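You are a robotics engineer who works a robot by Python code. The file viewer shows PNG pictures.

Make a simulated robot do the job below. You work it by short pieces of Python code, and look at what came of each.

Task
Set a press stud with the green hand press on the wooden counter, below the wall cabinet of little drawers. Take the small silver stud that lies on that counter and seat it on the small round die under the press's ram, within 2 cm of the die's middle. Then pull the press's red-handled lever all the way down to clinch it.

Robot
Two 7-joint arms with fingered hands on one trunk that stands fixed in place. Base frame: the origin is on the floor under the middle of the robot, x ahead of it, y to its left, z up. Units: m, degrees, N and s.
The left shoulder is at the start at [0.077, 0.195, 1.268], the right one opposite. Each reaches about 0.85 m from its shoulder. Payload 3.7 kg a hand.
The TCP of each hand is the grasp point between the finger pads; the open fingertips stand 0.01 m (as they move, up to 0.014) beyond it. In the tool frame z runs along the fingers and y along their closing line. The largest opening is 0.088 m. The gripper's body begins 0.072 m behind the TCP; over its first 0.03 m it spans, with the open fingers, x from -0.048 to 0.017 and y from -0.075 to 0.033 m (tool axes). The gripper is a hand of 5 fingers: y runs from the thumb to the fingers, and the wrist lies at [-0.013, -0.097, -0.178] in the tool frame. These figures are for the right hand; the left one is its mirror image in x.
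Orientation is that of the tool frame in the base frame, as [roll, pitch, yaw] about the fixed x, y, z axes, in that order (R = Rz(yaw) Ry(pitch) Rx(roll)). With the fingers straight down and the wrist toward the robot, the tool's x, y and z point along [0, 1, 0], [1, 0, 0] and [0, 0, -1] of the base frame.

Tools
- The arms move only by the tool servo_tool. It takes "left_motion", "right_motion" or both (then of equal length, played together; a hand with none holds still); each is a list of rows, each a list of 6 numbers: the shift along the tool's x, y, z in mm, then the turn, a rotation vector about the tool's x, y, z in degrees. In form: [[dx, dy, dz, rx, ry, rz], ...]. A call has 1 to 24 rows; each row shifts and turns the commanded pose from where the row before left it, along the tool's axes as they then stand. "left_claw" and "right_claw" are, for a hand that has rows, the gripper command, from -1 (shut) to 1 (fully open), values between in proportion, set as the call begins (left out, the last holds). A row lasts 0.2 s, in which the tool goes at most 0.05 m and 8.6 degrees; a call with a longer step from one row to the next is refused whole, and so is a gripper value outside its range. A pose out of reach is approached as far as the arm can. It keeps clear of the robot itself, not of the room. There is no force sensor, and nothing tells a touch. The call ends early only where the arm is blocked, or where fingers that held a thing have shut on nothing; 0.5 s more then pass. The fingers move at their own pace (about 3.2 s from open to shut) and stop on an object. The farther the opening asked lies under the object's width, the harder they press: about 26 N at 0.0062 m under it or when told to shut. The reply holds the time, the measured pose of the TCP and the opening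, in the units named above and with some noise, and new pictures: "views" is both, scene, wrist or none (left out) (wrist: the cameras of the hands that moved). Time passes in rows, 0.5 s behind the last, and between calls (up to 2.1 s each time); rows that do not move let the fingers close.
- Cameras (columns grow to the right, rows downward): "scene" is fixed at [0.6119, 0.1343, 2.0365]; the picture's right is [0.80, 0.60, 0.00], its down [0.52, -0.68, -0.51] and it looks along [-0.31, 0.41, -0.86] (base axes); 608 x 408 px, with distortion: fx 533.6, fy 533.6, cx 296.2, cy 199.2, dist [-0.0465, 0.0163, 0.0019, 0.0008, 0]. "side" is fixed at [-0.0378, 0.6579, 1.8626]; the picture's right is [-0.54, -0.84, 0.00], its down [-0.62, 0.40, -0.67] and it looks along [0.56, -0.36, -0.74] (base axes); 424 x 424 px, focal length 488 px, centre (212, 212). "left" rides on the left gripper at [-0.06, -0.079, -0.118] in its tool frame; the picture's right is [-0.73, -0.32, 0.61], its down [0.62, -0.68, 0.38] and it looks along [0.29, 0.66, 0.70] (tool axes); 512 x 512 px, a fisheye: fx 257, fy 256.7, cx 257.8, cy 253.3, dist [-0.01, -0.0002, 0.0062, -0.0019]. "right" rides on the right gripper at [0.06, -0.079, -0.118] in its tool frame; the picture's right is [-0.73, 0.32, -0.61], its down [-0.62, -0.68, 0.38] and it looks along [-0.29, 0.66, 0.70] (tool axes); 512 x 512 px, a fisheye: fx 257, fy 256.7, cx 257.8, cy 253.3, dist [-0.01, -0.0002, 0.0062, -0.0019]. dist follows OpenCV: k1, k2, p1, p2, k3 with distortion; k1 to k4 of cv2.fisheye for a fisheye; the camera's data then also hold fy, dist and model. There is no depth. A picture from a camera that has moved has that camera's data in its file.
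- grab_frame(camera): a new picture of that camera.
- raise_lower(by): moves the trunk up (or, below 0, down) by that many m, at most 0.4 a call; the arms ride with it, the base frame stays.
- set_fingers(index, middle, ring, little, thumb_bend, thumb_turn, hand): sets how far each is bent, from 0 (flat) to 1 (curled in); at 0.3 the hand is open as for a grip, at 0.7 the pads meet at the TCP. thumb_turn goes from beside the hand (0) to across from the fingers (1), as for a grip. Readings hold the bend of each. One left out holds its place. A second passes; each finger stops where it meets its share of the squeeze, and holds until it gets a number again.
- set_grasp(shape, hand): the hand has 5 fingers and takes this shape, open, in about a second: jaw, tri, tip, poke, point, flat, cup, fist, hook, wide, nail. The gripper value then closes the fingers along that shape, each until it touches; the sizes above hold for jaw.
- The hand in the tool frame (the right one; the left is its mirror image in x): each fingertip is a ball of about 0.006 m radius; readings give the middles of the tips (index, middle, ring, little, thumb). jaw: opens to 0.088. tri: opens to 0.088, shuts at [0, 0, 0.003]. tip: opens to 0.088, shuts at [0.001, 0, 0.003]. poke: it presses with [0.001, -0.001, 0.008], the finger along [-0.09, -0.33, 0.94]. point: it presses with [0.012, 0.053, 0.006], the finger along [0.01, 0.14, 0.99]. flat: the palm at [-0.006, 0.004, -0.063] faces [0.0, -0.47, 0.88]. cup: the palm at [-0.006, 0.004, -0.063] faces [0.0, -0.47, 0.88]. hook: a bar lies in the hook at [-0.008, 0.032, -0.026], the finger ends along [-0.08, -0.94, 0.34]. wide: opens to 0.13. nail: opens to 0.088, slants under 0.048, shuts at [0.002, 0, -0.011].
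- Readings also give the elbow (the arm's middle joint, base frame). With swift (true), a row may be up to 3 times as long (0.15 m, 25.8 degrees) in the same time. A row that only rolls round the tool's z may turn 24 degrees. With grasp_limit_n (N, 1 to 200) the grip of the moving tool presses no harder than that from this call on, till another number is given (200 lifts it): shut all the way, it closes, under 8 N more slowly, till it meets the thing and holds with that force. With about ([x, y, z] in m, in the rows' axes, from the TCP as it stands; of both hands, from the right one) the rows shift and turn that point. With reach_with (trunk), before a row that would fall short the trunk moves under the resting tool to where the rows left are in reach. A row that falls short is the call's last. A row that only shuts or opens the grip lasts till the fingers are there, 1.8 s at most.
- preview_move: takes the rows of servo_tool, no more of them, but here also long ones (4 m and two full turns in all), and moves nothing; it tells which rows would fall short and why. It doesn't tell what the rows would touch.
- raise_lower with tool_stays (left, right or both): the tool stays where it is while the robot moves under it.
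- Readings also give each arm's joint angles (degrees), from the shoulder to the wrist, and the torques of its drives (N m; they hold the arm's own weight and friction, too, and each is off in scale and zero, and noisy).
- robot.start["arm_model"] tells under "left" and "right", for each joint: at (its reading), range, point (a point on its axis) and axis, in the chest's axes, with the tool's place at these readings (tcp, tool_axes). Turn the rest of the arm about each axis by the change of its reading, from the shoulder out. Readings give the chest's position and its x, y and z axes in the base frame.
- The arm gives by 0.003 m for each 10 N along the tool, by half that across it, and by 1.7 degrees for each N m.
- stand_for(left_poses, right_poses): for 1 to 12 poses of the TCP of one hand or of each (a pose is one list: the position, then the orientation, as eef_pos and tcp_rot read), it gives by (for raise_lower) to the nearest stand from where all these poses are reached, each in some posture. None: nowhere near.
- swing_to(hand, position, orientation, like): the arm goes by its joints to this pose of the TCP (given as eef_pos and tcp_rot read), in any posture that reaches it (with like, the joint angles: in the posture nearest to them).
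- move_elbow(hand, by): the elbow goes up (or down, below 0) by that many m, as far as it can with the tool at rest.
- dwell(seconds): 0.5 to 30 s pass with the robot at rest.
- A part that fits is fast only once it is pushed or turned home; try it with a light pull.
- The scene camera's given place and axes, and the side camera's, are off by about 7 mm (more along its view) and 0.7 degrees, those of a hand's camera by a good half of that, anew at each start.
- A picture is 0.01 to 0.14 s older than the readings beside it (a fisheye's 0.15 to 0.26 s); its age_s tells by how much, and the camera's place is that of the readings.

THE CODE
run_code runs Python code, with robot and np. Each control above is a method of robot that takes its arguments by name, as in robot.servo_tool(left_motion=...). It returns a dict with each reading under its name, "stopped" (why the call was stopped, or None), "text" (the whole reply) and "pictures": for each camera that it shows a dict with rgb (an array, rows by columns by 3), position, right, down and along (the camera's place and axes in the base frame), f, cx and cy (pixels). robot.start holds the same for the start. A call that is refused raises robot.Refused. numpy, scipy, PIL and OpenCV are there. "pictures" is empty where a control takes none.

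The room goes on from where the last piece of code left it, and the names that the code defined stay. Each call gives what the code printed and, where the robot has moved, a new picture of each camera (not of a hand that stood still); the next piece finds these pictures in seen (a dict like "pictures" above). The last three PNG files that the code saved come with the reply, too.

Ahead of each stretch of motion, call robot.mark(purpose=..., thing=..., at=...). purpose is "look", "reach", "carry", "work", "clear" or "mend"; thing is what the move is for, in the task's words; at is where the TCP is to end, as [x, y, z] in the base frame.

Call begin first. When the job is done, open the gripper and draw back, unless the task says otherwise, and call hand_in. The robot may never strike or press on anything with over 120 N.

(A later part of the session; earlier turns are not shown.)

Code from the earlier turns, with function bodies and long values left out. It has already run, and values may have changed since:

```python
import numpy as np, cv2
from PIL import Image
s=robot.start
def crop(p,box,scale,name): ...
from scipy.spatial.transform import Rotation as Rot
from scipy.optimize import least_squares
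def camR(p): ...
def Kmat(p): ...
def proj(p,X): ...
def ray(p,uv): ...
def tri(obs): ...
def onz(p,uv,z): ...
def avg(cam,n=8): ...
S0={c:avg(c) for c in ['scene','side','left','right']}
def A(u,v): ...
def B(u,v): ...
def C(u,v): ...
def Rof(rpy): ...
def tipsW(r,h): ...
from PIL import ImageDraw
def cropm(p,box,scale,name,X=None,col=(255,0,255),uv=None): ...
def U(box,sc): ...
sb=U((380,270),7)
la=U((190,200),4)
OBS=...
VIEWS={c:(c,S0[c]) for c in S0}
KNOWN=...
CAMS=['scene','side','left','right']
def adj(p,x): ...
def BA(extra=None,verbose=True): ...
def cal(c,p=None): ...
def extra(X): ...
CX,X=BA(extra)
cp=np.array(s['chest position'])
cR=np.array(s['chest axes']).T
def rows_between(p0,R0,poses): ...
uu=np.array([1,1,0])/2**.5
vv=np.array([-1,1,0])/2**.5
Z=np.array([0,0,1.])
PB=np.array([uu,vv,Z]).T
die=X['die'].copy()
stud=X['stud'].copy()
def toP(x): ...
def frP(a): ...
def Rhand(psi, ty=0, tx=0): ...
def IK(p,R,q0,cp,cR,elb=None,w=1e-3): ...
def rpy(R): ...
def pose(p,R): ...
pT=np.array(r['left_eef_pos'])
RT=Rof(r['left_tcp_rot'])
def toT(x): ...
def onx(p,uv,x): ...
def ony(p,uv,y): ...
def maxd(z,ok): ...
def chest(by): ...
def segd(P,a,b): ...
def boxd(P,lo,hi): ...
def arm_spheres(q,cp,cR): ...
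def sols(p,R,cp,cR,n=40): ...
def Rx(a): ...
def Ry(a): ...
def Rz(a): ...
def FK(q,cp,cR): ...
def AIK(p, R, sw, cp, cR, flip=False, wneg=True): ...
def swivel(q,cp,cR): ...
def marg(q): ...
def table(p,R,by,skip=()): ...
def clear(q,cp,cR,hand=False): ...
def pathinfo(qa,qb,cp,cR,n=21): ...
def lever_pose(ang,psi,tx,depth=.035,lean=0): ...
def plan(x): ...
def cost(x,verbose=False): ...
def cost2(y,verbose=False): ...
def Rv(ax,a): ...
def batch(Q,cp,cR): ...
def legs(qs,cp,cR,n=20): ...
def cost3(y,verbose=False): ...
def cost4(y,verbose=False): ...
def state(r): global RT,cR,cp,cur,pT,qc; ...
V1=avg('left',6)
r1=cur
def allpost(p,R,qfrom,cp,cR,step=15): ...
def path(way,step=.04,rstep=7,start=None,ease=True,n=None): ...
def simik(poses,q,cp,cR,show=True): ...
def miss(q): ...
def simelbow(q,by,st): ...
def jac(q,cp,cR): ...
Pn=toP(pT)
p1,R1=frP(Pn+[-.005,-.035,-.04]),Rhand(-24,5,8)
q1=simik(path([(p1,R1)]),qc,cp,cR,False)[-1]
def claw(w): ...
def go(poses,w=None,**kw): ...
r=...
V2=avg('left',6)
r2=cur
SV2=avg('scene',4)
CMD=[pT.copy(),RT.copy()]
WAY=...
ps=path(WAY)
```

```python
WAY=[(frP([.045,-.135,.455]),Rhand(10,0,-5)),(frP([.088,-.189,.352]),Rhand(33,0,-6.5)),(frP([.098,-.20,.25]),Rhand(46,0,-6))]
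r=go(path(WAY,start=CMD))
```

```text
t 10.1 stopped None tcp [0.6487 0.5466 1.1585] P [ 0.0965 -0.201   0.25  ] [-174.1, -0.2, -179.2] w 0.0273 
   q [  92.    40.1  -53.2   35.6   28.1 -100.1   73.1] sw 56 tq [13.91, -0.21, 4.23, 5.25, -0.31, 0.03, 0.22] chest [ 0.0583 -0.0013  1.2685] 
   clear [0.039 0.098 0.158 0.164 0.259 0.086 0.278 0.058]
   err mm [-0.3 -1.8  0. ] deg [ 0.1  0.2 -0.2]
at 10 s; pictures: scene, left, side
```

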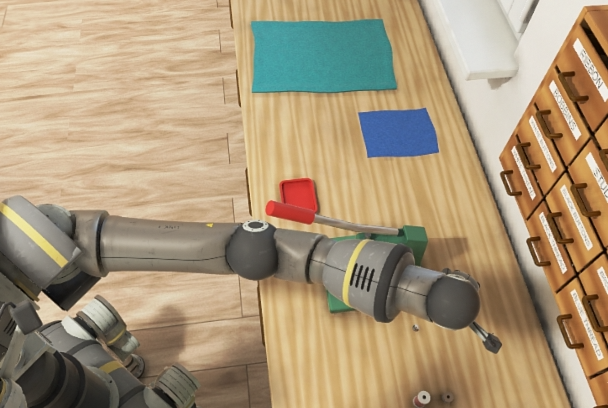

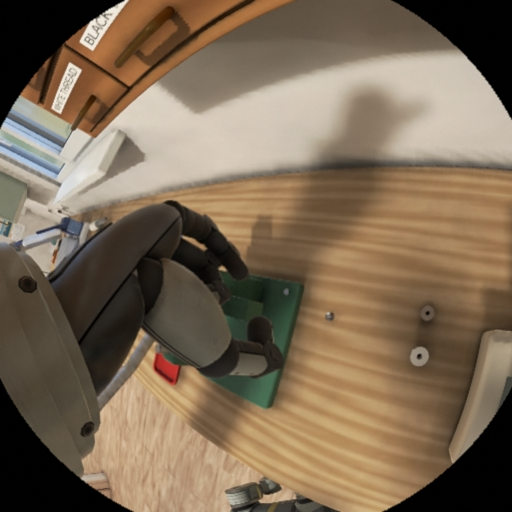

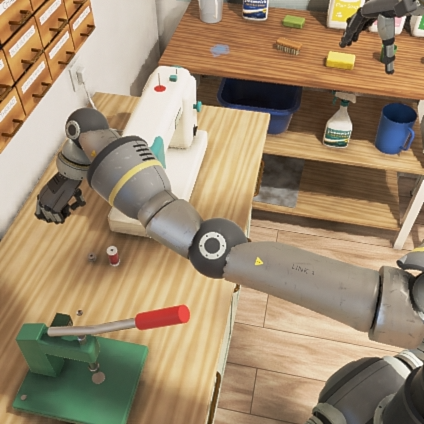

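```python
V3=avg('left',6); r3=cur; DV3=avg('side',6)
cropm(cal('left',V3),(250,260,450,420),5,'c.png',[stud,X['spool'],X['bobbin'],X['cNR'],X['cFR']])
cropm(cal('side',DV3),(25,150,105,235),11,'b.png',tipsW(cur,'left'))
def simtrunk(q,p,R,by0,by1,ride=True):
    for b in np.linspace(by0,by1,7)[1:]:
        q=simik([(p+Z*(b-by0)*ride,R)],q,*chest(b),show=(b==by1))[-1]
    return q
for roll in (0,-.03):
    print('roll',roll)
    q=simelbow(qc,roll,1) if roll else qc
    ph_=frP([.095,-.165,.11]); Rh_=Rhand(45)
    q=simik(path([(ph_,Rh_)]),q,cp,cR)[-1]
    q=simtrunk(q,ph_,Rh_,0,-.05)
    q=simik([(stud-[0,0,.006],Rh_)],q,*chest(-.05))[-1]
    q=simik(path([(frP([.09,-.145,.02]),Rh_),(frP([-.03,-.08,.035]),Rhand(55,15)),(frP([-.04,.02,.015]),Rhand(60,28)),(frP([0,0,.0]),Rhand(60,28))],start=(stud,Rh_)),q,*chest(-.05))[-1]
```

```text
roll 0
[ 0.0963 -0.1965  0.2325] [  89.   42.  -53.   39.   29. -100.   75.] sw 57 [0.03 0.08 0.15 0.15 0.24 0.08 0.29 0.06] worst 0.025
[ 0.0959 -0.1875  0.1975] [ 83.  45. -53.  44.  29. -98.  78.] sw 60 [0.01 0.06 0.13 0.12 0.21 0.06 0.3  0.06] worst 0.005
[ 0.0956 -0.1785  0.1625] [ 78.  47. -52.  48.  30. -96.  81.] sw 63 [-0.    0.04  0.11  0.09  0.17  0.07  0.3   0.06] worst -0.011
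[ 0.0952 -0.1695  0.1275] [ 74.  48. -53.  50.  29. -93.  83.] sw 65 [-0.    0.03  0.1   0.06  0.14  0.07  0.31  0.06] worst -0.019
[ 0.095 -0.165  0.11 ] [ 72.  48. -53.  50.  29. -91.  84.] sw 67 [0.   0.02 0.1  0.05 0.12 0.08 0.31 0.06] worst -0.022
[ 0.095 -0.165  0.06 ] [ 69.  56. -50.  65.  32. -95.  89.] sw 70 [0.01 0.02 0.06 0.04 0.07 0.08 0.33 0.06] worst -0.047
[ 0.1038 -0.1455 -0.0285] [ 62.  53. -51.  56.  31. -83.  91.] sw 74 [ 0.05  0.05  0.04  0.02 -0.01  0.1   0.33  0.05] worst -0.019
[ 0.0996 -0.1457 -0.0033] [ 63.  55. -51.  60.  32. -87.  91.] sw 73 [0.03 0.04 0.04 0.02 0.01 0.1  0.34 0.05] worst -0.034
[ 0.0839 -0.1442  0.0271] [ 62.  60. -49.  70.  34. -92.  94.] sw 74 [0.02 0.02 0.04 0.02 0.04 0.1  0.34 0.07] worst -0.054
[ 0.0543 -0.1378  0.0411] [ 57.  66. -47.  83.  36. -95. 104.] sw 77 [-0.    0.    0.05  0.01  0.05  0.11  0.35  0.1 ] worst -0.054
[ 0.0177 -0.123   0.0428] [ 50.  73. -46.  96.  40. -95. 116.] sw 83 [-0.01 -0.01  0.05  0.01  0.06  0.13  0.35  0.14] worst -0.064
[-0.0173 -0.0963  0.0379] [ 42.  83. -46. 107.  43. -91. 129.] sw 93 [-0.02 -0.01  0.02  0.04  0.05  0.16  0.36  0.18] worst -0.069
[-0.0424 -0.0551  0.0315] [ 36.  94. -50. 115.  43. -81. 142.] sw 107 [-0.02  0.    0.01  0.07  0.05  0.21  0.35  0.2 ] worst -0.066
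[-0.0523 -0.0098  0.0251] [ 33. 103. -58. 118.  39. -69. 154.] sw 120 [-0.01  0.02  0.02  0.09  0.04  0.26  0.35  0.21] worst -0.071
[-0.0444  0.0183  0.0171] [ 32. 106. -64. 117.  33. -62. 162.] sw 126 [0.01 0.04 0.02 0.09 0.03 0.29 0.35 0.21] worst -0.075
[-0.0175  0.0118  0.0062] [ 33. 101. -62. 111.  33. -62. 159.] sw 123 [0.01 0.03 0.01 0.07 0.02 0.29 0.35 0.18] worst -0.071
[0. 0. 0.] [ 33.  97. -59. 107.  34. -63. 156.] sw 119 [0.01 0.02 0.   0.05 0.01 0.27 0.35 0.16] worst -0.068
roll -0.03
[ 0.0963 -0.1965  0.2325] [  81.   27.    2.   39.  -25. -100.   57.] sw 4 [0.09 0.13 0.15 0.15 0.24 0.08 0.27 0.06] worst 0.025
[ 0.0959 -0.1875  0.1975] [ 74.  27.   4.  44. -24. -99.  57.] sw 6 [0.08 0.11 0.13 0.12 0.21 0.06 0.28 0.06] worst 0.005
[ 0.0956 -0.1785  0.1625] [ 68.  28.   5.  48. -23. -97.  58.] sw 8 [0.09 0.11 0.11 0.09 0.17 0.07 0.29 0.06] worst -0.011
[ 0.0952 -0.1695  0.1275] [ 63.  28.   5.  50. -23. -94.  60.] sw 10 [0.09 0.1  0.1  0.06 0.14 0.07 0.3  0.06] worst -0.019
[ 0.095 -0.165  0.11 ] [ 60.  28.   6.  50. -22. -92.  61.] sw 11 [0.09 0.1  0.1  0.05 0.12 0.08 0.3  0.06] worst -0.022
[ 0.095 -0.165  0.06 ] [ 55.  29.   9.  65. -20. -99.  58.] sw 13 [0.12 0.11 0.1  0.04 0.07 0.08 0.33 0.06] worst -0.047
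[ 0.1038 -0.1455 -0.0285] [ 50.  29.  11.  56. -19. -86.  63.] sw 14 [ 0.14  0.12  0.09  0.02 -0.01  0.1   0.33  0.05] worst -0.019
[ 0.0996 -0.1457 -0.0033] [ 50.  29.  11.  60. -19. -90.  61.] sw 14 [0.13 0.11 0.08 0.02 0.01 0.1  0.33 0.05] worst -0.034
[ 0.0839 -0.1442  0.0271] [ 48.  29.  12.  70. -19. -97.  60.] sw 14 [0.12 0.1  0.08 0.02 0.04 0.1  0.34 0.07] worst -0.054
[ 0.0543 -0.1378  0.0411] [  41.   28.   16.   83.  -19. -102.   61.] sw 14 [0.11 0.1  0.07 0.01 0.05 0.11 0.34 0.1 ] worst -0.054
[ 0.0177 -0.123   0.0428] [  34.   26.   20.   96.  -19. -106.   63.] sw 14 [0.1  0.09 0.05 0.01 0.04 0.13 0.35 0.14] worst -0.064
[-0.0173 -0.0963  0.0379] [  25.   24.   26.  107.  -18. -106.   65.] sw 13 [0.1  0.09 0.02 0.04 0.04 0.16 0.36 0.18] worst -0.069
[-0.0424 -0.0551  0.0315] [  17.   21.   33.  115.  -15. -103.   66.] sw 13 [0.07 0.07 0.01 0.07 0.05 0.21 0.37 0.2 ] worst -0.066
[-0.0523 -0.0098  0.0251] [ 11.  19.  42. 118. -11. -97.  66.] sw 14 [0.05 0.06 0.02 0.09 0.04 0.26 0.38 0.21] worst -0.071
[-0.0444  0.0183  0.0171] [  9.  18.  47. 117.  -8. -90.  67.] sw 13 [0.06 0.06 0.02 0.09 0.03 0.29 0.38 0.21] worst -0.075
[-0.0175  0.0118  0.0062] [ 11.  19.  45. 111.  -9. -86.  69.] sw 12 [0.06 0.06 0.01 0.07 0.02 0.29 0.38 0.18] worst -0.071
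[0. 0. 0.] [ 14.  20.  43. 107. -11. -84.  70.] sw 12 [0.06 0.06 0.   0.05 0.01 0.27 0.38 0.16] worst -0.068
at 10 s; pictures: c.png, b.png
```

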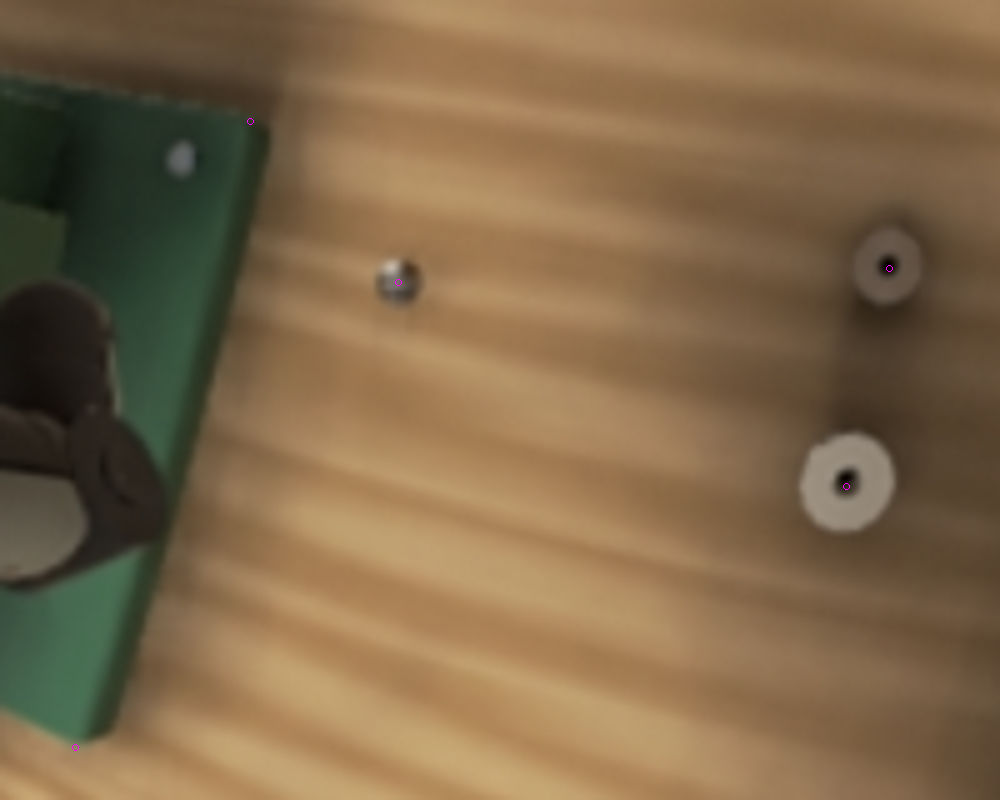

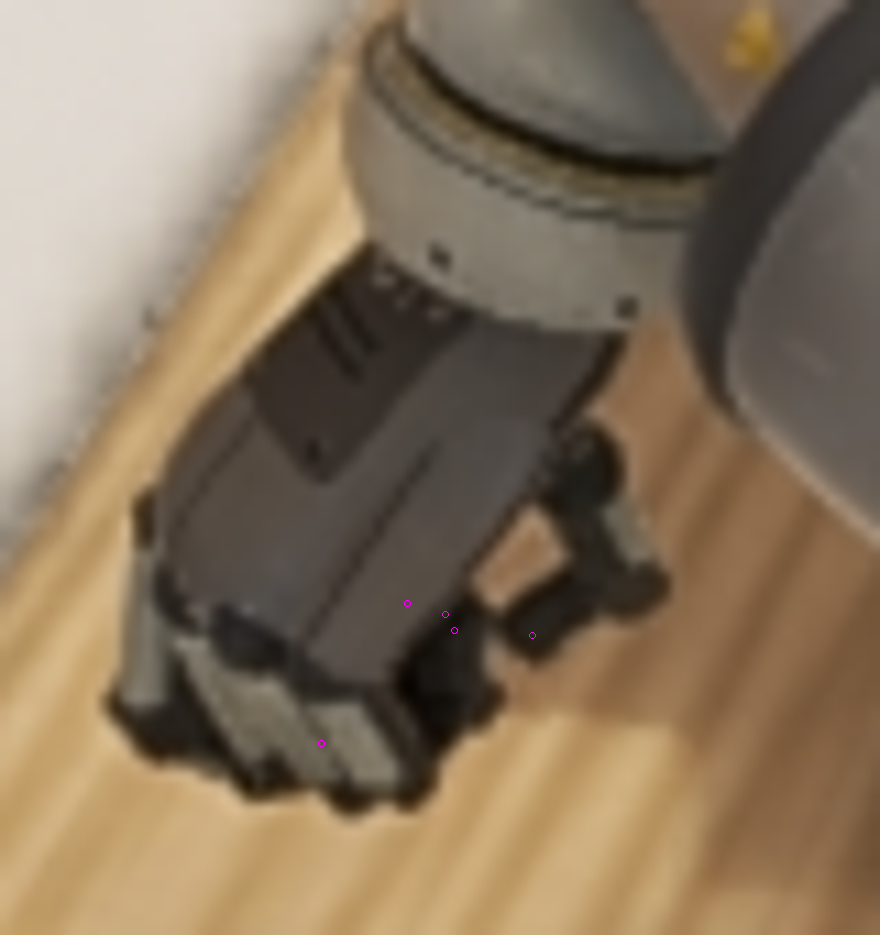

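```python
def brief(ps,q,ch,name):
    Q=np.array(simik(ps,q,*ch,show=False)); d=batch(Q,*ch)[2]
    print('  ',name,np.round(Q[-1]),'sw',round(swivel(Q[-1],*ch)),'minclear',np.round(d.min(0),3),'marg',round(min(marg(k) for k in Q))); return Q[-1]
for sw in (5,15,25,35):
    print(sw,FK(AIK(pT,RT,sw,cp,cR),cp,cR)[2][3][2]-FK(qc,cp,cR)[2][3][2]); q=AIK(pT,RT,sw,cp,cR); ch=chest(-.05)
    q=brief(path([(ph_,Rh_)]),q,(cp,cR),'down'); q=simtrunk(q,ph_,Rh_,0,-.05)
    q=brief([(stud,Rh_)],q,ch,'pick')
    ps=path([(frP([.09,-.145,.02]),Rh_),(frP([-.03,-.08,.035]),Rhand(55,15)),(frP([-.04,.01,.015]),Rhand(65,28)),(frP([0,0,.0]),Rhand(65,28))],start=(stud,Rh_))
    q=brief(ps,q,ch,'place')
    pl,Rl=lever_pose(0,-85,28)
    ps=path([(frP([-.04,.02,.025]),Rhand(55,25)),(frP([-.05,.12,.1]),Rhand(-10,10,20)),(frP([-.1,.12,.28]),PB@Ry(.3)@PB.T@Rhand(-60,0,28)),(pl-Rl@[0,0,.09],Rl),(pl,Rl)],start=ps[-1])
    q=brief(ps[:-3],q,ch,'tolever'); q=brief([lever_pose(a,-85,28) for a in range(0,41,4)],q,ch,'pull')
```

```text
5 -0.02858855688707118
   down [ 60.  29.   4.  50. -21. -93.  61.] sw 13 minclear [0.082 0.097 0.097 0.051 0.124 0.065 0.267 0.057] marg 14
[ 0.095 -0.165  0.06 ] [ 55.  30.   7.  65. -19. -99.  59.] sw 15 [0.11 0.11 0.1  0.04 0.07 0.08 0.33 0.06] worst -0.047
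   pick [ 50.  30.   9.  57. -18. -87.  63.] sw 16 minclear [ 0.132  0.112  0.087  0.021 -0.008  0.097  0.334  0.049] marg 28
   place [ 14.  21.  41. 106. -14. -87.  76.] sw 13 minclear [0.059 0.059 0.005 0.008 0.01  0.097 0.334 0.053] marg 8
   tolever [ -29.   73.   85.   75.  134. -109.  -19.] sw 44 minclear [0.043 0.048 0.003 0.063 0.022 0.278 0.376 0.179] marg 4
   pull [-23.  30.  66. 109. 109. -89. -70.] sw 44 minclear [-0.041 -0.008  0.12   0.211  0.055  0.311  0.39   0.269] marg 17
15 -0.026547376515144272
   down [ 60.  33.  -6.  50. -11. -94.  66.] sw 23 minclear [0.065 0.082 0.097 0.051 0.124 0.065 0.276 0.057] marg 13
[ 0.095 -0.165  0.06 ] [  55.   36.   -2.   65.   -8. -100.   65.] sw 26 [0.1  0.09 0.09 0.04 0.07 0.08 0.33 0.06] worst -0.047
   pick [ 49.  35.  -1.  57.  -8. -88.  69.] sw 27 minclear [ 0.119  0.1    0.077  0.021 -0.008  0.097  0.337  0.049] marg 27
   place [  7.  29.  35. 106.  -7. -89.  87.] sw 26 minclear [0.059 0.059 0.005 0.008 0.01  0.097 0.338 0.053] marg 6
   tolever [ -42.   74.   92.   75.  138. -106.  -22.] sw 50 minclear [0.043 0.048 0.003 0.063 0.022 0.278 0.377 0.179] marg 7
   pull [-32.  34.  64. 109. 115. -80. -73.] sw 55 minclear [-0.041 -0.008  0.12   0.211  0.055  0.311  0.39   0.269] marg 21
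25 -0.022527036004003964
   down [ 61.  37. -16.  50.  -1. -94.  71.] sw 34 minclear [0.049 0.068 0.097 0.051 0.124 0.065 0.28  0.057] marg 13
[ 0.095 -0.165  0.06 ] [  55.   42.  -12.   65.    2. -101.   71.] sw 37 [0.08 0.08 0.08 0.04 0.07 0.08 0.33 0.06] worst -0.047
   pick [ 50.  40. -12.  57.   2. -89.  74.] sw 39 minclear [ 0.104  0.088  0.067  0.021 -0.008  0.097  0.339  0.049] marg 26
   place [ -0.  38.  30. 106.   1. -90.  99.] sw 41 minclear [0.059 0.059 0.005 0.008 0.01  0.097 0.34  0.053] marg 6
   tolever [ -55.   73.   99.   75.  142. -104.  -25.] sw 57 minclear [0.043 0.048 0.003 0.063 0.022 0.278 0.377 0.179] marg 10
   pull [-42.  38.  63. 109. 122. -72. -78.] sw 66 minclear [-0.041 -0.008  0.12   0.211  0.055  0.311  0.388  0.269] marg 11
35 -0.016649691365691277
   down [ 64.  42. -27.  50.   9. -94.  75.] sw 45 minclear [0.031 0.05  0.097 0.051 0.124 0.065 0.284 0.057] marg 13
[ 0.095 -0.165  0.06 ] [  58.   47.  -23.   65.   13. -100.   78.] sw 48 [0.06 0.06 0.07 0.04 0.07 0.08 0.33 0.06] worst -0.047
   pick [ 52.  45. -24.  57.  12. -88.  80.] sw 51 minclear [ 0.088  0.073  0.056  0.021 -0.008  0.097  0.339  0.049] marg 27
   place [-10.  52.  24. 106.  12. -88. 115.] sw 60 minclear [0.035 0.04  0.005 0.008 0.01  0.097 0.34  0.053] marg 10
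   tolever [ -66.   72.  105.   75.  146. -102.  -28.] sw 62 minclear [0.043 0.048 0.003 0.063 0.022 0.278 0.376 0.179] marg 0
   pull [-50.  41.  63. 109. 128. -66. -82.] sw 75 minclear [-0.041 -0.008  0.12   0.211  0.055  0.311  0.386  0.269] marg 1
at 10 s; pictures: none, as the robot has not moved
```

```python
r=robot.move_elbow(hand='left',by=-.028); state(r)
if not r['stopped'] and -20<swivel(qc,cp,cR)<36:
    CMD=[pT.copy(),RT.copy()]
    Rpick=Rhand(52)
    r=go(path([(frP([.098,-.165,.095]),Rpick)],start=CMD))
    V4=avg('left',6); r4=cur
    if not r['stopped']:
        r=robot.raise_lower(by=-.05); state(r); print(r['text'])
```

```text
t 11.3 stopped None tcp [0.6491 0.545  1.1578] P [ 0.0956 -0.2025  0.2493] [-174.0, -0.2, -179.2] w 0.0273 
   q [  86.    34.1  -24.1   35.9    1.4 -102.5   64.8] sw 29 tq [14.52, 1.9, 2.65, 8.78, -0.25, 0.13, 0.26] chest [0.0583 0.     1.2665] 
   clear [0.058 0.105 0.157 0.163 0.257 0.086 0.273 0.057]
t 12.9 stopped None tcp [0.6229 0.5753 1.0049] P [ 0.0985 -0.1625  0.0964] [179.6, 0.1, -173.2] w 0.0273 
   q [ 65.   36.6 -20.9  42.8  -0.2 -93.5  78. ] sw 37 tq [13.07, 6.14, 3.97, 8.22, -0.29, 0.15, 0.19] chest [0.058  0.0001 1.2666] 
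   clear [0.059 0.072 0.092 0.042 0.109 0.08  0.309 0.058]
   err mm [-1.4  2.1  1.4] deg [ 0.41 -0.05 -0.2 ]
t 14.1 stopped None tcp [0.6221 0.5743 0.9559] P [ 0.0972 -0.1626  0.0474] [179.9, 0.3, -172.6] w 0.0273 
   q [ 60.9  32.2   1.   57.8 -15.9 -99.5  69. ] sw 20 tq [12.61, 7.11, 2.41, 8.98, -0.35, 0.24, 0.27] chest [ 0.0902 -0.0007  1.2191] 
   clear [0.114 0.107 0.095 0.04  0.063 0.079 0.329 0.06 ]
t: 14.1
left_eef_pos: [0.6221, 0.5743, 0.9559]
left_tcp_rot: [179.9, 0.3, -172.6]
left_gripper_width: 0.0273
left_shape: nail
left_bend: [0.68, 0.93, 0.95, 0.96, 0.5, 1.0]
left_fingertips: [[-0.0019, 0.02, -0.0101], [0.008, -0.003, -0.0403], [0.0206, -0.0067, -0.0465], [0.0302, -0.0062, -0.0518], [-0.0007, -0.0203, -0.0105]]
left_joint angles: [60.9, 32.2, 1.0, 57.8, -15.9, -99.5, 69.0]
left_joint torques: [12.61, 7.11, 2.41, 8.98, -0.35, 0.24, 0.27]
left_elbow: [0.3408, 0.3723, 1.0517]
right_eef_pos: [0.4253, 0.0461, 1.4032]
right_tcp_rot: [179.7, -0.1, 90.2]
right_gripper_width: 0.0878
right_shape: jaw
right_bend: [0.3, 0.3, 0.3, 0.3, 0.3, 0.97]
right_fingertips: [[0.0051, 0.0494, 0.0025], [-0.0086, 0.0504, 0.0036], [-0.0236, 0.0505, -0.0004], [-0.036, 0.0479, -0.0153], [0.0, -0.0499, 0.001]]
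right_joint angles: [143.1, 12.7, -67.3, 93.1, -84.2, 113.2, -97.6]
right_joint torques: [8.62, 3.08, 6.17, -4.32, -0.59, -0.25, 0.0]
right_elbow: [0.3515, -0.2395, 1.4405]
trunk travel left (down, up): [-0.234, 0.182]
chest position: [0.0902, -0.0007, 1.2191]
chest axes: [[0.979, 0.0001, -0.204], [0.0, 1.0, 0.0002], [0.204, -0.0002, 0.979]]
at 14 s; pictures: scene, right, left, side
```

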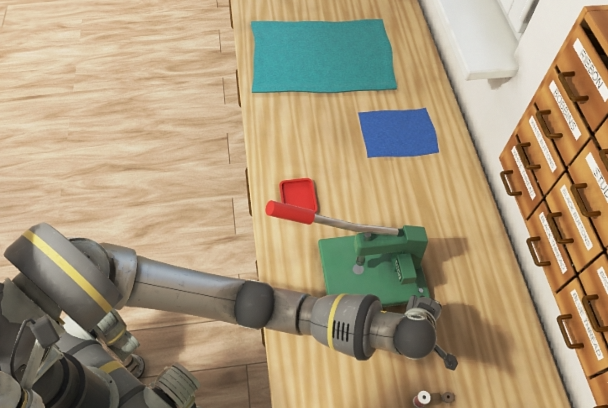

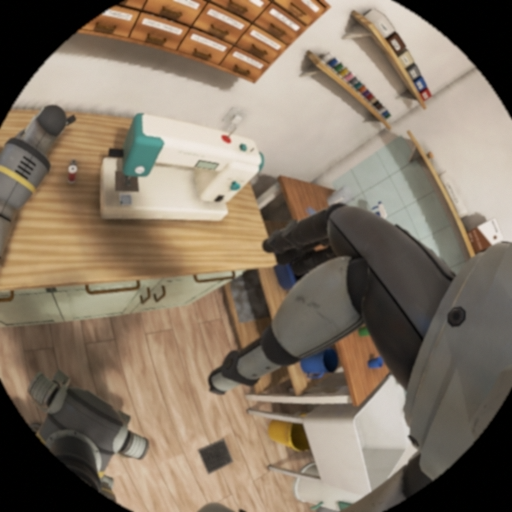

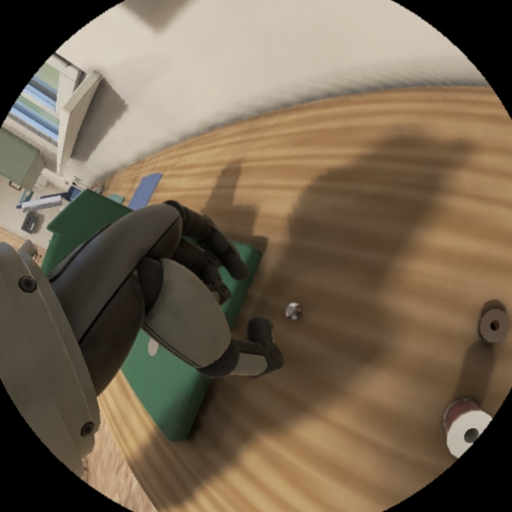

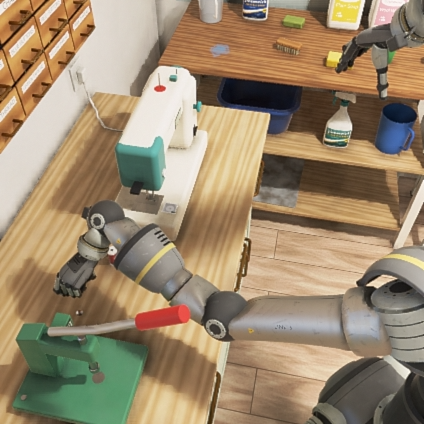

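```python
def avg(cam,n=8):
    fs=[]; ps=[]; Rs=[]
    for i in range(n):
        p=robot.grab_frame(camera=cam)['pictures'][cam]; fs.append(p['rgb'].astype(float)); ps.append(p['position']); Rs.append(camR(p))
    p=dict(p); p['rgb']=np.clip(np.mean(fs,0)+.5,0,255).astype(np.uint8); p['position']=np.mean(ps,0); p['right'],p['down'],p['along']=Rot.from_matrix(np.mean(Rs,0)).as_matrix().T; p['sd']=np.std(ps,0); return p
V5=avg('left',10); r5=cur; DV5=avg('side',6); print(V5['sd'],toT(V5['position']))
def sheet(items,name,half=14,sc=10,cols=4,gain=1.0):
    n=len(items); W=2*half*sc; im=Image.new('RGB',(W*cols,W*((n+cols-1)//cols))); d=ImageDraw.Draw(im); boxes=[]
    for i,(p,x) in enumerate(items):
        u,v=proj(p,x)[0]; b=(int(round(u))-half,int(round(v))-half); ox,oy=W*(i%cols),W*(i//cols)
        im.paste(Image.fromarray(np.clip(p['rgb']*gain,0,255).astype(np.uint8)).crop((b[0],b[1],b[0]+2*half,b[1]+2*half)).resize((W,W),Image.BICUBIC),(ox,oy))
        X_,Y_=ox+(u+.5-b[0])*sc,oy+(v+.5-b[1])*sc; d.ellipse([X_-2,Y_-2,X_+2,Y_+2],outline=(255,0,255))
        boxes.append(U((b[0]-ox/sc,b[1]-oy/sc),sc))
    im.save(name); return boxes
LV=[V1,V2,V3,V4,V5]
bx=sheet([(cal('left',v),X[k]) for k in ('stud','spool','bobbin') for v in LV],'a.png',cols=5,half=14,sc=9,gain=1.3)
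cropm(V5,(270,288,318,336),18,'b.png')
cropm(cal('left',V5),(20,170,290,460),3.5,'c.png',[die,X['cNR'],X['cFR']])
```

```text
[0. 0. 0.] [-0.0606 -0.0781 -0.1191]
at 14 s; pictures: a.png, b.png, c.png
```

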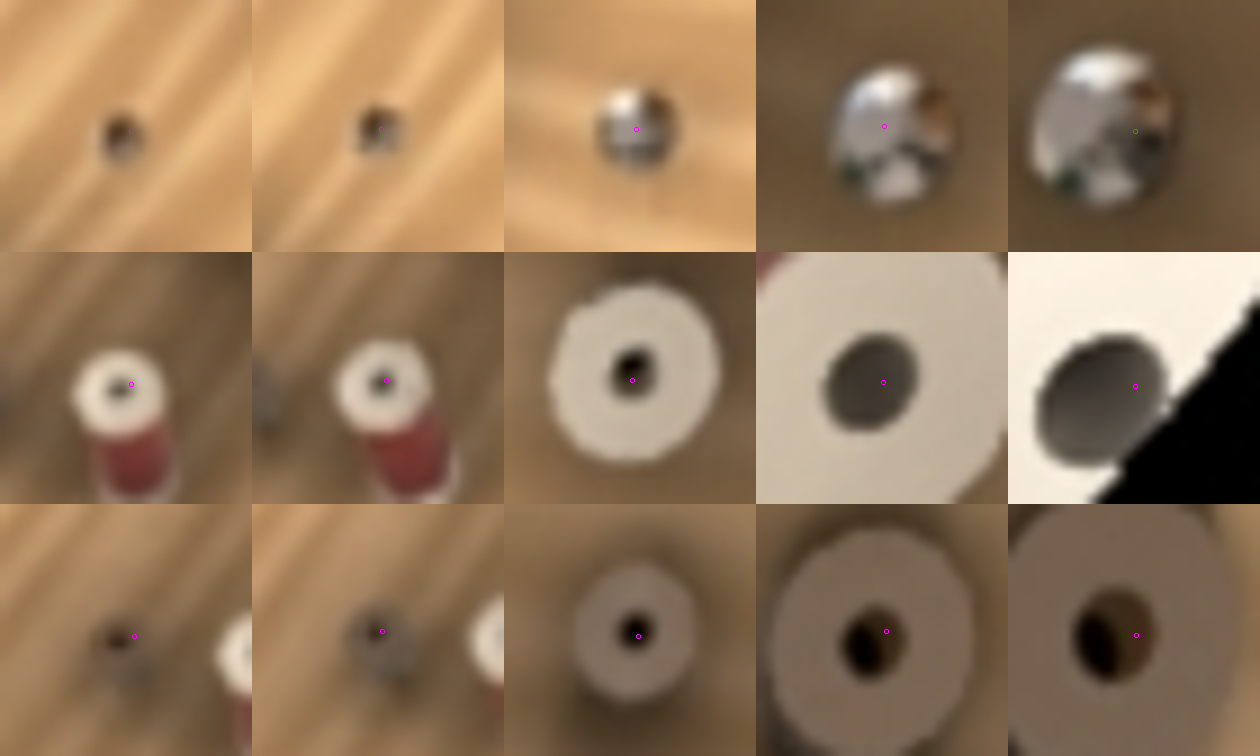

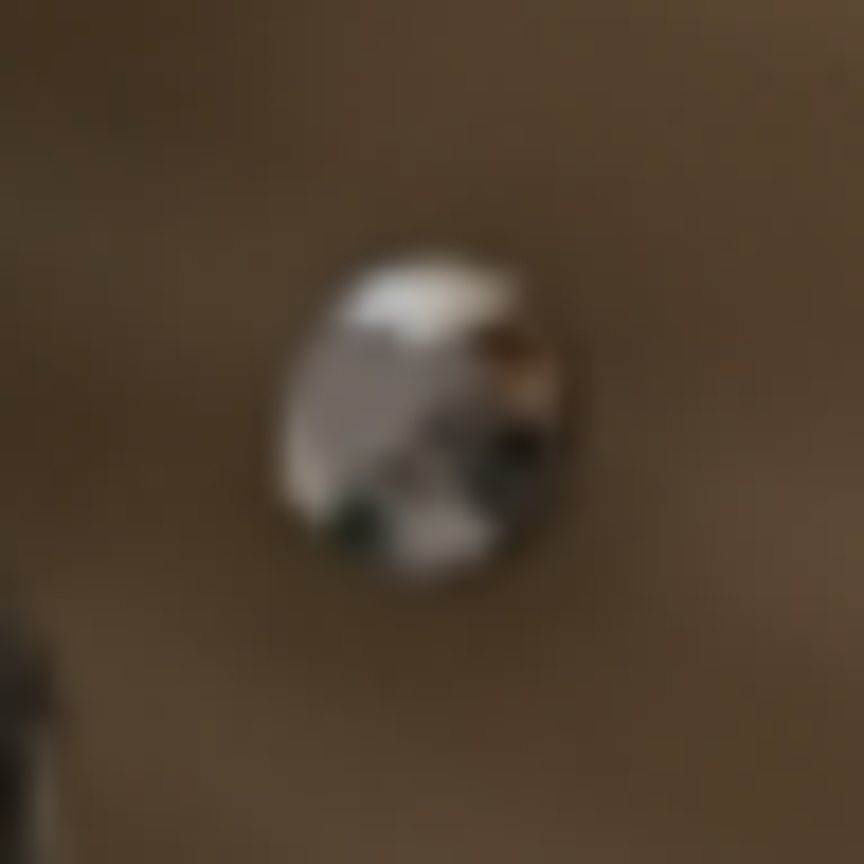

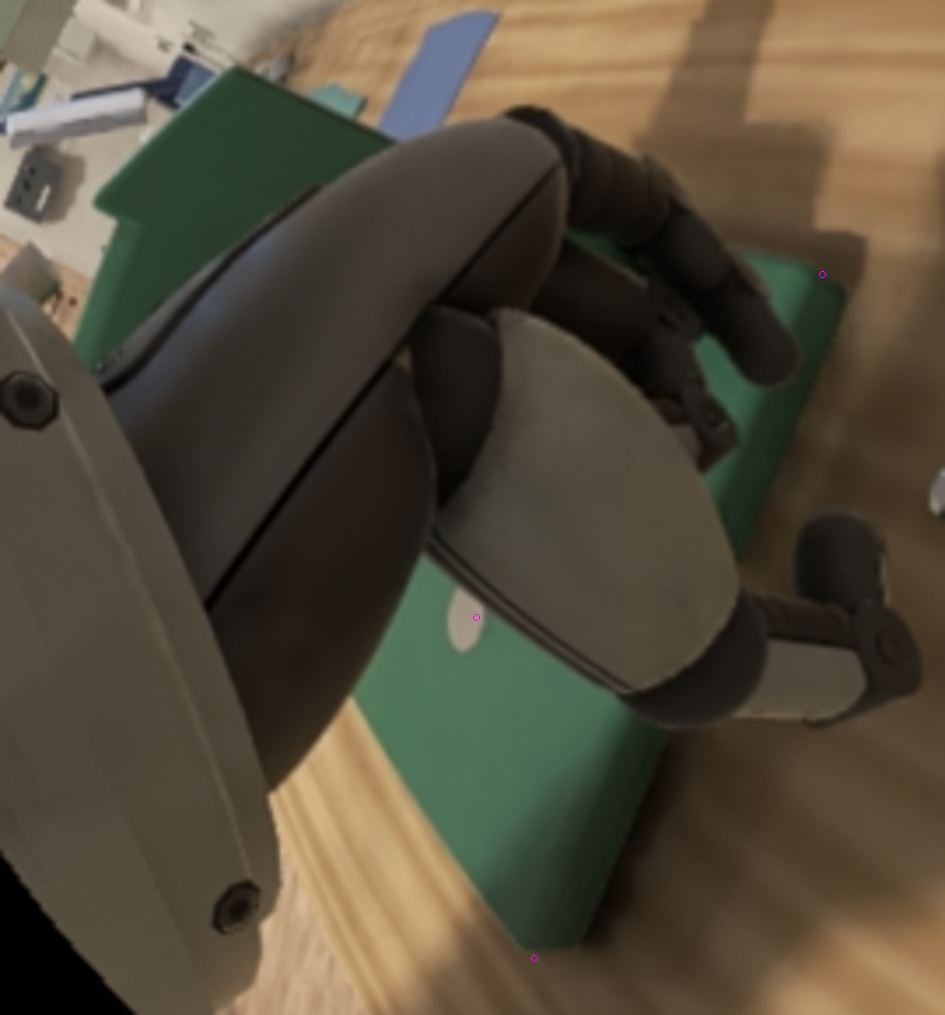

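```python
for i,v in enumerate(LV): VIEWS['V%d'%(i+1)]=('left',v)
for k,L,off in [('stud',[(121,139),(379,135),(637,130),(893,136),(1104,129)],0),('spool',[(120,391),(382,384),(633,373),(870,383),(1101,401)],5),('bobbin',[(119,641),(377,633),(636,632),(874,643),(1115,636)],10)]:
    for i,uv in enumerate(L): OBS[k]['V%d'%(i+1)]=bx[off+i](*uv)
v5=U((20,170),3.5); v2=U((170,190),4); v3=U((250,260),5)
OBS['die']['V5']=v5(466,619); OBS['die']['V2']=v2(645,778)
OBS['bolt']={'scene':sb(287,143),'V3':v3(181,159)}
OBS['b3']['V5']=v5(498,13); OBS['b3']['V2']=v2(120,833)
VIEWS['SV2']=('scene',SV2); VIEWS['DV3']=('side',DV3)
s2=U((270,110),7); d3=U((25,150),11)
KNOWN+=[('SV2',tipsW(r2,'left')[0],s2(578,628),1.2),('SV2',tipsW(r2,'left')[4],s2(397,596),1.2),('DV3',tipsW(r3,'left')[4],d3(536,628),1.)]
def toolcam(p):
    q=dict(p); Rc=Rot.from_matrix(np.mean([Rof(rr['left_tcp_rot']).T@camR(v) for rr,v in [(s,S0['left']),(r1,V1),(r2,V2),(r3,V3),(r4,V4),(r5,V5)]],0)).as_matrix()
    q['position']=np.mean([(v['position']-rr['left_eef_pos'])@Rof(rr['left_tcp_rot']) for rr,v in [(s,S0['left']),(r1,V1),(r2,V2),(r3,V3),(r4,V4),(r5,V5)]],0); q['right'],q['down'],q['along']=Rc.T; return q
for rr,v in [(s,S0['left']),(r1,V1),(r2,V2),(r3,V3),(r4,V4),(r5,V5)]:
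    t,R,_,_=FK(np.array(rr['left_joint angles']),np.array(rr['chest position']),np.array(rr['chest axes']).T)
    print((v['position']-rr['left_eef_pos'])@Rof(rr['left_tcp_rot']),Rof(rr['left_tcp_rot']).T@v['along'],'FK-read',t-rr['left_eef_pos'],Rot.from_matrix(R@Rof(rr['left_tcp_rot']).T).as_rotvec(degrees=True))
TC=toolcam(V5); VIEWS['TC']=('left',TC)
KNOWN+=[('TC',np.array([-0.0019,0.02,-0.0101]),v2(281,328),1.2),('TC',np.array([-0.0007,-0.0203,-0.0105]),v2(360,556),1.5),('TC',np.array([-0.0052,0.0485,0.0018]),la(216,178),1.2)]
def BA(extra=None,show=('stud','die','spool','bobbin')):
    names=list(OBS); mv=[v for v,(c,p) in VIEWS.items() if c in('left','right') and v!='TC']; n0=24+6*len(mv)
    X0=np.array([X[n] if n in X else tri([(cal(*VIEWS[v]),uv) for v,uv in OBS[n].items()])[0] for n in names])
    byv={v:([i for i,n in enumerate(names) if v in OBS[n]],np.array([OBS[n][v] for n in names if v in OBS[n]])) for v in VIEWS}
    def views(x):
        cx={c:x[6*i:6*i+6] for i,c in enumerate(CAMS)}
        return cx,{v:adj(p,cx[c]+(x[24+6*mv.index(v):30+6*mv.index(v)] if v in mv else 0)) for v,(c,p) in VIEWS.items()}
    def f(x):
        cx,V=views(x); Xs=x[n0:].reshape(-1,3); r=[]
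        for c in CAMS:
            k=1 if c in('scene','side') else .55
            r+=list(cx[c][:3]/(np.array([.004,.004,.006])*k))+list(cx[c][3:]/np.radians(.45*k))
        r+=list((x[24:n0].reshape(-1,6)/np.r_[[.0007]*3,[np.radians(.15)]*3]).ravel())
        for v,(idx,uv) in byv.items():
            if idx: r+=list(((proj(V[v],Xs[idx])-uv)/.4).ravel())
        for v,Xi,uv,sg in KNOWN: r+=list((proj(V[v],Xi)[0]-uv)/sg)
        if extra: r+=extra(dict(zip(names,Xs)))
        return np.array(r)
    o=least_squares(f,np.r_[np.concatenate([CX[c] for c in CAMS]),np.zeros(n0-24),X0.ravel()],loss='soft_l1',f_scale=2,x_scale=.001)
    sd=np.sqrt(np.diag(np.linalg.inv(o.jac.T@o.jac)))[n0:].reshape(-1,3); cx,V=views(o.x); Xs=dict(zip(names,o.x[n0:].reshape(-1,3)))
    for c in CAMS: print(c,np.round(cx[c][:3]*1000,1),np.round(np.degrees(cx[c][3:]),2))
    for i,v in enumerate(mv): a=o.x[24+6*i:30+6*i]; print(' ',v,np.round(camR(VIEWS[v][1])@a[:3]*1000,1),np.round(np.degrees(a[3:]),2))
    for i,n in enumerate(names):
        if n in show: print(n,np.round(Xs[n],4),np.round(sd[i]*1000,1),{v:tuple(np.round(proj(V[v],Xs[n])[0]-uv,1).tolist()) for v,uv in OBS[n].items()})
    return cx,Xs,V
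CX,X,VC=BA(extra,('stud','die','spool','bobbin','bolt','cNR','rambot','hend','b3'))
```

```text
[-0.0584 -0.0796 -0.117 ] [0.2898 0.6563 0.6966] FK-read [-0.0013  0.0008  0.0014] [-0.1334  0.0127  0.1344]
[-0.0602 -0.0777 -0.1187] [0.2913 0.6569 0.6955] FK-read [0.0005 0.0007 0.0017] [0.0013 0.0483 0.1865]
[-0.0603 -0.078  -0.1192] [0.29   0.6556 0.6972] FK-read [-0.0002 -0.0012  0.0005] [-0.0729  0.096   0.0089]
[-0.0586 -0.0792 -0.1182] [0.2908 0.6566 0.696 ] FK-read [ 0.0001 -0.0011 -0.0003] [-0.0027 -0.0362 -0.0156]
[-0.0589 -0.0781 -0.1178] [0.29   0.6547 0.6981] FK-read [-0.0008  0.0014 -0.0013] [-0.0956 -0.0269  0.0202]
[-0.0606 -0.0781 -0.1191] [0.2883 0.6579 0.6957] FK-read [0.0002 0.0006 0.0016] [ 0.0897  0.0052 -0.1332]
scene [0.6 4.  2. ] [ 0.2   0.55 -0.53]
side [ 2.3 -5.5 -4.3] [0.05 0.22 0.28]
left [ 1.9 -0.7  3.2] [-0.12  0.34 -0.  ]
right [ 0.5 -1.3 -1.5] [0.17 0.02 0.12]
  left [ 0.   0.1 -0.1] [-0.06 -0.05 -0.05]
  right [0.1 0.1 0.1] [0.06 0.01 0.04]
  V1 [ 0.1 -0.3  0. ] [ 0.08  0.19 -0.02]
  V2 [ 0.  -0.1 -0.2] [ 0.    0.04 -0.05]
  V3 [-0.4 -0.   0.1] [ 0.01 -0.07  0.14]
  V4 [-0.1  0.2  1.4] [ 0.05 -0.11 -0.04]
  V5 [ 0.7  0.1 -1.8] [-0.12  0.16  0.03]
stud [0.6139 0.5915 0.8859] [0.8 0.8 1.5] {'scene': (0.1, 0.1), 'side': (0.1, 0.1), 'left': (0.1, 0.1), 'right': (0.1, -0.0), 'V1': (-0.1, -0.2), 'V2': (-0.3, -0.2), 'V3': (0.1, -0.2), 'V4': (-0.6, -0.1), 'V5': (0.3, 0.3)}
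die [0.4376 0.6206 0.9093] [0.9 0.9 1.6] {'scene': (-0.0, -0.2), 'side': (-0.1, -0.1), 'left': (0.4, -0.3), 'V5': (-0.0, -0.4), 'V2': (0.5, 0.2)}
hend [0.3004 0.4844 1.228 ] [0.7 0.9 1.6] {'scene': (-0.1, -0.1), 'side': (-0.2, 0.0), 'left': (0.1, -0.1)}
cNR [0.4437 0.503  0.9061] [1.  1.  2.2] {'scene': (0.1, -0.0), 'side': (0.4, 0.3), 'left': (-0.4, -0.4)}
spool [0.6997 0.4614 0.9344] [0.9 0.9 1.5] {'scene': (0.1, -0.1), 'side': (-0.1, -0.1), 'left': (0.1, 0.1), 'right': (-0.1, 0.1), 'V1': (-0.0, 0.0), 'V2': (-0.1, 0.1), 'V3': (-0.2, 0.3), 'V4': (0.1, 0.3), 'V5': (0.1, -0.2)}
bobbin [0.7419 0.5031 0.8963] [1.  0.9 2.1] {'scene': (0.0, -0.1), 'side': (-0.4, -0.6), 'left': (-0.1, 0.2), 'right': (-0.2, 0.4), 'V1': (0.4, 0.0), 'V2': (-0.0, 0.1), 'V3': (0.1, 0.0), 'V4': (0.2, -0.3), 'V5': (-0.2, 0.2)}
b3 [0.4161 1.0458 0.8857] [1.6 2.4 2.5] {'scene': (-0.1, 0.0), 'left': (-0.5, 0.2), 'V5': (0.1, 0.3), 'V2': (0.1, -0.2)}
rambot [0.4373 0.6215 0.9492] [1.  1.1 2.1] {'scene': (0.2, -0.1), 'side': (0.2, 0.0)}
bolt [0.5786 0.6605 0.9155] [1.3 2.2 4.2] {'scene': (-0.1, 0.1), 'V3': (-0.1, -0.1)}
at 14 s; pictures: none, as the robot has not moved
```

```python
from scipy.ndimage import gaussian_filter, map_coordinates
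stud=X['stud'].copy(); die=X['die'].copy()
def rect(p,z,ur,vr,res=.001):
    Ug,Vg=np.meshgrid(np.arange(*ur,res),np.arange(*vr,res)); W=die+Ug.reshape(-1,1)*uu+Vg.reshape(-1,1)*vv; W[:,2]=z
    uv=proj(p,W); g=np.log(p['rgb'].astype(float).mean(2)+2)
    a=map_coordinates(g,[uv[:,1],uv[:,0]],order=3).reshape(Ug.shape); return gaussian_filter(a,1.5)-gaussian_filter(a,7)
def ncc(a,b): a=a-a.mean(); b=b-b.mean(); return (a*b).sum()/np.sqrt((a*a).sum()*(b*b).sum())
zs=np.arange(.874,.894,.0005)
for a,b in [('scene','side'),('side','V3'),('side','V4'),('side','V5'),('left','V3'),('left','V5'),('scene','V3'),('right','V3')]:
    c=[ncc(rect(VC[a],z,(.0,.16),(-.25,-.165)),rect(VC[b],z,(.0,.16),(-.25,-.165))) for z in zs]; print(a,b,zs[np.argmax(c)].round(4),round(max(c),2))
for v,px in (('V3',80/9),('V4',140/9),('V5',158/9)): print(v,px/257*np.linalg.norm(VC[v]['position']-stud))
```

```text
scene side 0.886 0.99
side V3 0.885 0.99
side V4 0.8845 0.94
side V5 0.8845 0.81
left V3 0.886 0.98
left V5 0.885 0.8
scene V3 0.884 0.99
right V3 0.884 0.97
V3 0.014547788278462056
V4 0.015819906524647463
V5 0.014887495688630695
at 14 s; pictures: none, as the robot has not moved
```

```python
zc=.8847
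CMD=[pT.copy(),RT.copy()]
mid=np.array([-.0016,0,0])
pg=np.r_[stud[:2],zc-.0043]-Rpick@mid
ps=path([(pg+[0,0,.03],Rpick),(pg+[0,0,.005],Rpick)],step=.018,start=CMD)
r=go(ps,grasp_limit_n=5); print(r['left_fingertips'])
V6=avg('left',8); r6=cur
tp=tipsW(cur,'left'); m=(tp[0]+tp[4])/2
cropm(cal('left',V6),(200,240,310,360),8,'a.png',[tp[0],tp[4],stud,np.r_[m[:2],zc+.0013]])
print(m,stud)
```

```text
t 15.7 stopped None tcp [0.615  0.5928 0.8836] P [ 0.1058 -0.1451 -0.0257] [-179.9, -0.3, -173.3] w 0.0273 
   q [ 56.9  31.8   2.4  50.3 -15.1 -89.3  71.9] sw 21 tq [11.81, 8.68, 2.7, 9.37, -0.33, 0.19, 0.27] chest [0.0918 0.0004 1.2175] 
   clear [ 0.132  0.112  0.088  0.022 -0.013  0.096  0.334  0.052]
   err mm [ 2.7  1.5 -1.8] deg [-0.14  0.29 -0.3 ]
[[-0.0019, 0.02, -0.0101], [0.008, -0.003, -0.0403], [0.0206, -0.0067, -0.0465], [0.0302, -0.0062, -0.0518], [-0.0007, -0.0203, -0.0105]]
[0.6164 0.5928 0.8939] [0.6139 0.5915 0.8859]
at 16 s; pictures: scene, right, left, side, a.png
```

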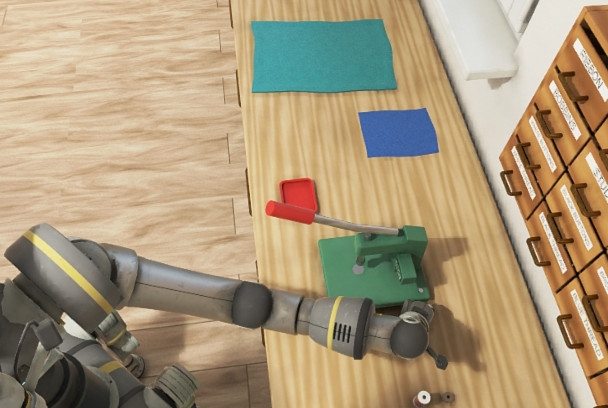

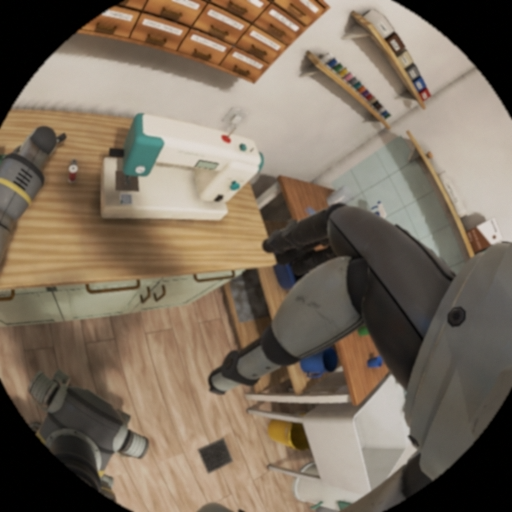

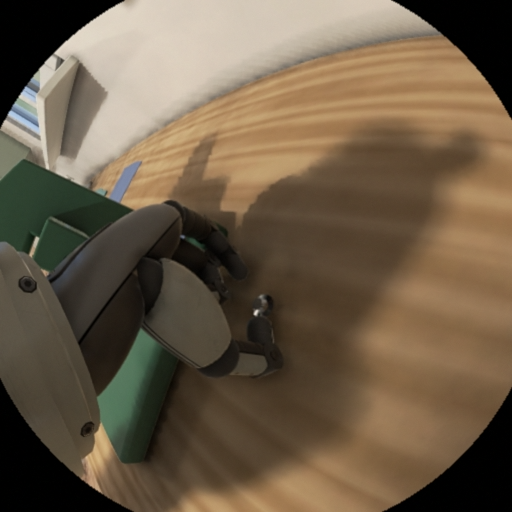

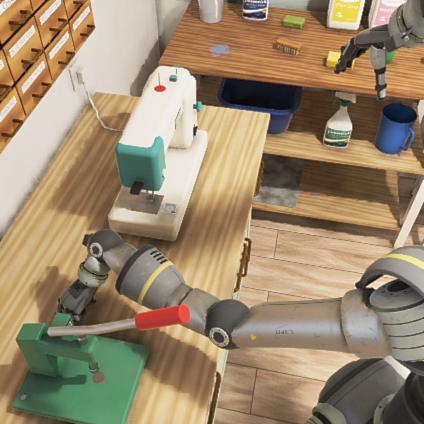

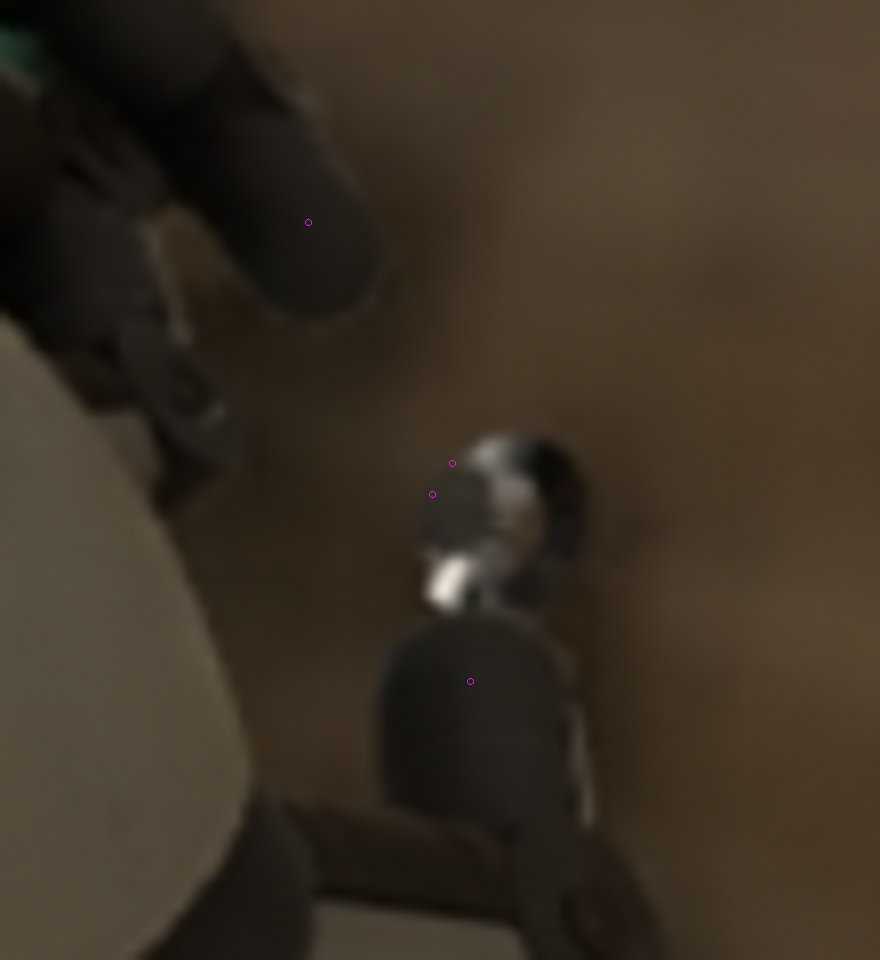

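```python
g=robot.grab_frame(camera='left'); print({k:v for k,v in g.items() if k!='pictures'}); 
for p in (g['pictures']['left'],seen['left'],V6): print(p['position'],toT(p['position']),RT.T@p['along'],p['age_s'])
t,R,_,_=FK(qc,cp,cR); print('FK',t,'read',pT,'cmd',CMD[0])
V7=avg('left',8)
TCc=cal('left',TC)
def toolview(p):
    q=dict(TCc); q['rgb']=np.clip(255*(p['rgb']/255.)**.6,0,255).astype(np.uint8); return q
ft=np.array(cur['left_fingertips'])
cropm(toolview(V7),(200,240,310,360),8,'a.png',[ft[0],ft[4]]+[[-.0016,0,z] for z in (-.0056,-.0026,.0004,.0034)])
e=U((200,240),8)
for z in (-.004,-.002,0,.002,.004): print(z,onz(TCc,e(503,522),z))
DV7=avg('side',6); cropm(cal('side',DV7),(45,265,115,335),12,'b.png',np.r_[tipsW(cur,'left'),[stud]])
```

```text
{'stopped': None, 'text': 'taken', 'taken': ''}
[0.6836 0.5197 1.0009] [-0.059  -0.0808 -0.1175] [0.2889 0.6566 0.6968] 0.237
[0.6836 0.5197 1.0009] [-0.059  -0.0808 -0.1175] [0.2889 0.6566 0.6968] 0.237
[0.6836 0.5197 1.0009] [-0.059  -0.0808 -0.1175] [0.2889 0.6566 0.6967] 0.237
FK [0.6146 0.5923 0.8819] read [0.615  0.5928 0.8836] cmd [0.6123 0.5913 0.8854]
-0.004 [-0.004  -0.0049 -0.004 ]
-0.002 [-0.003  -0.0036 -0.002 ]
0 [-0.002  -0.0023  0.    ]
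0.002 [-0.001  -0.0011  0.002 ]
0.004 [0.     0.0002 0.004 ]
at 16 s; pictures: a.png, b.png
```

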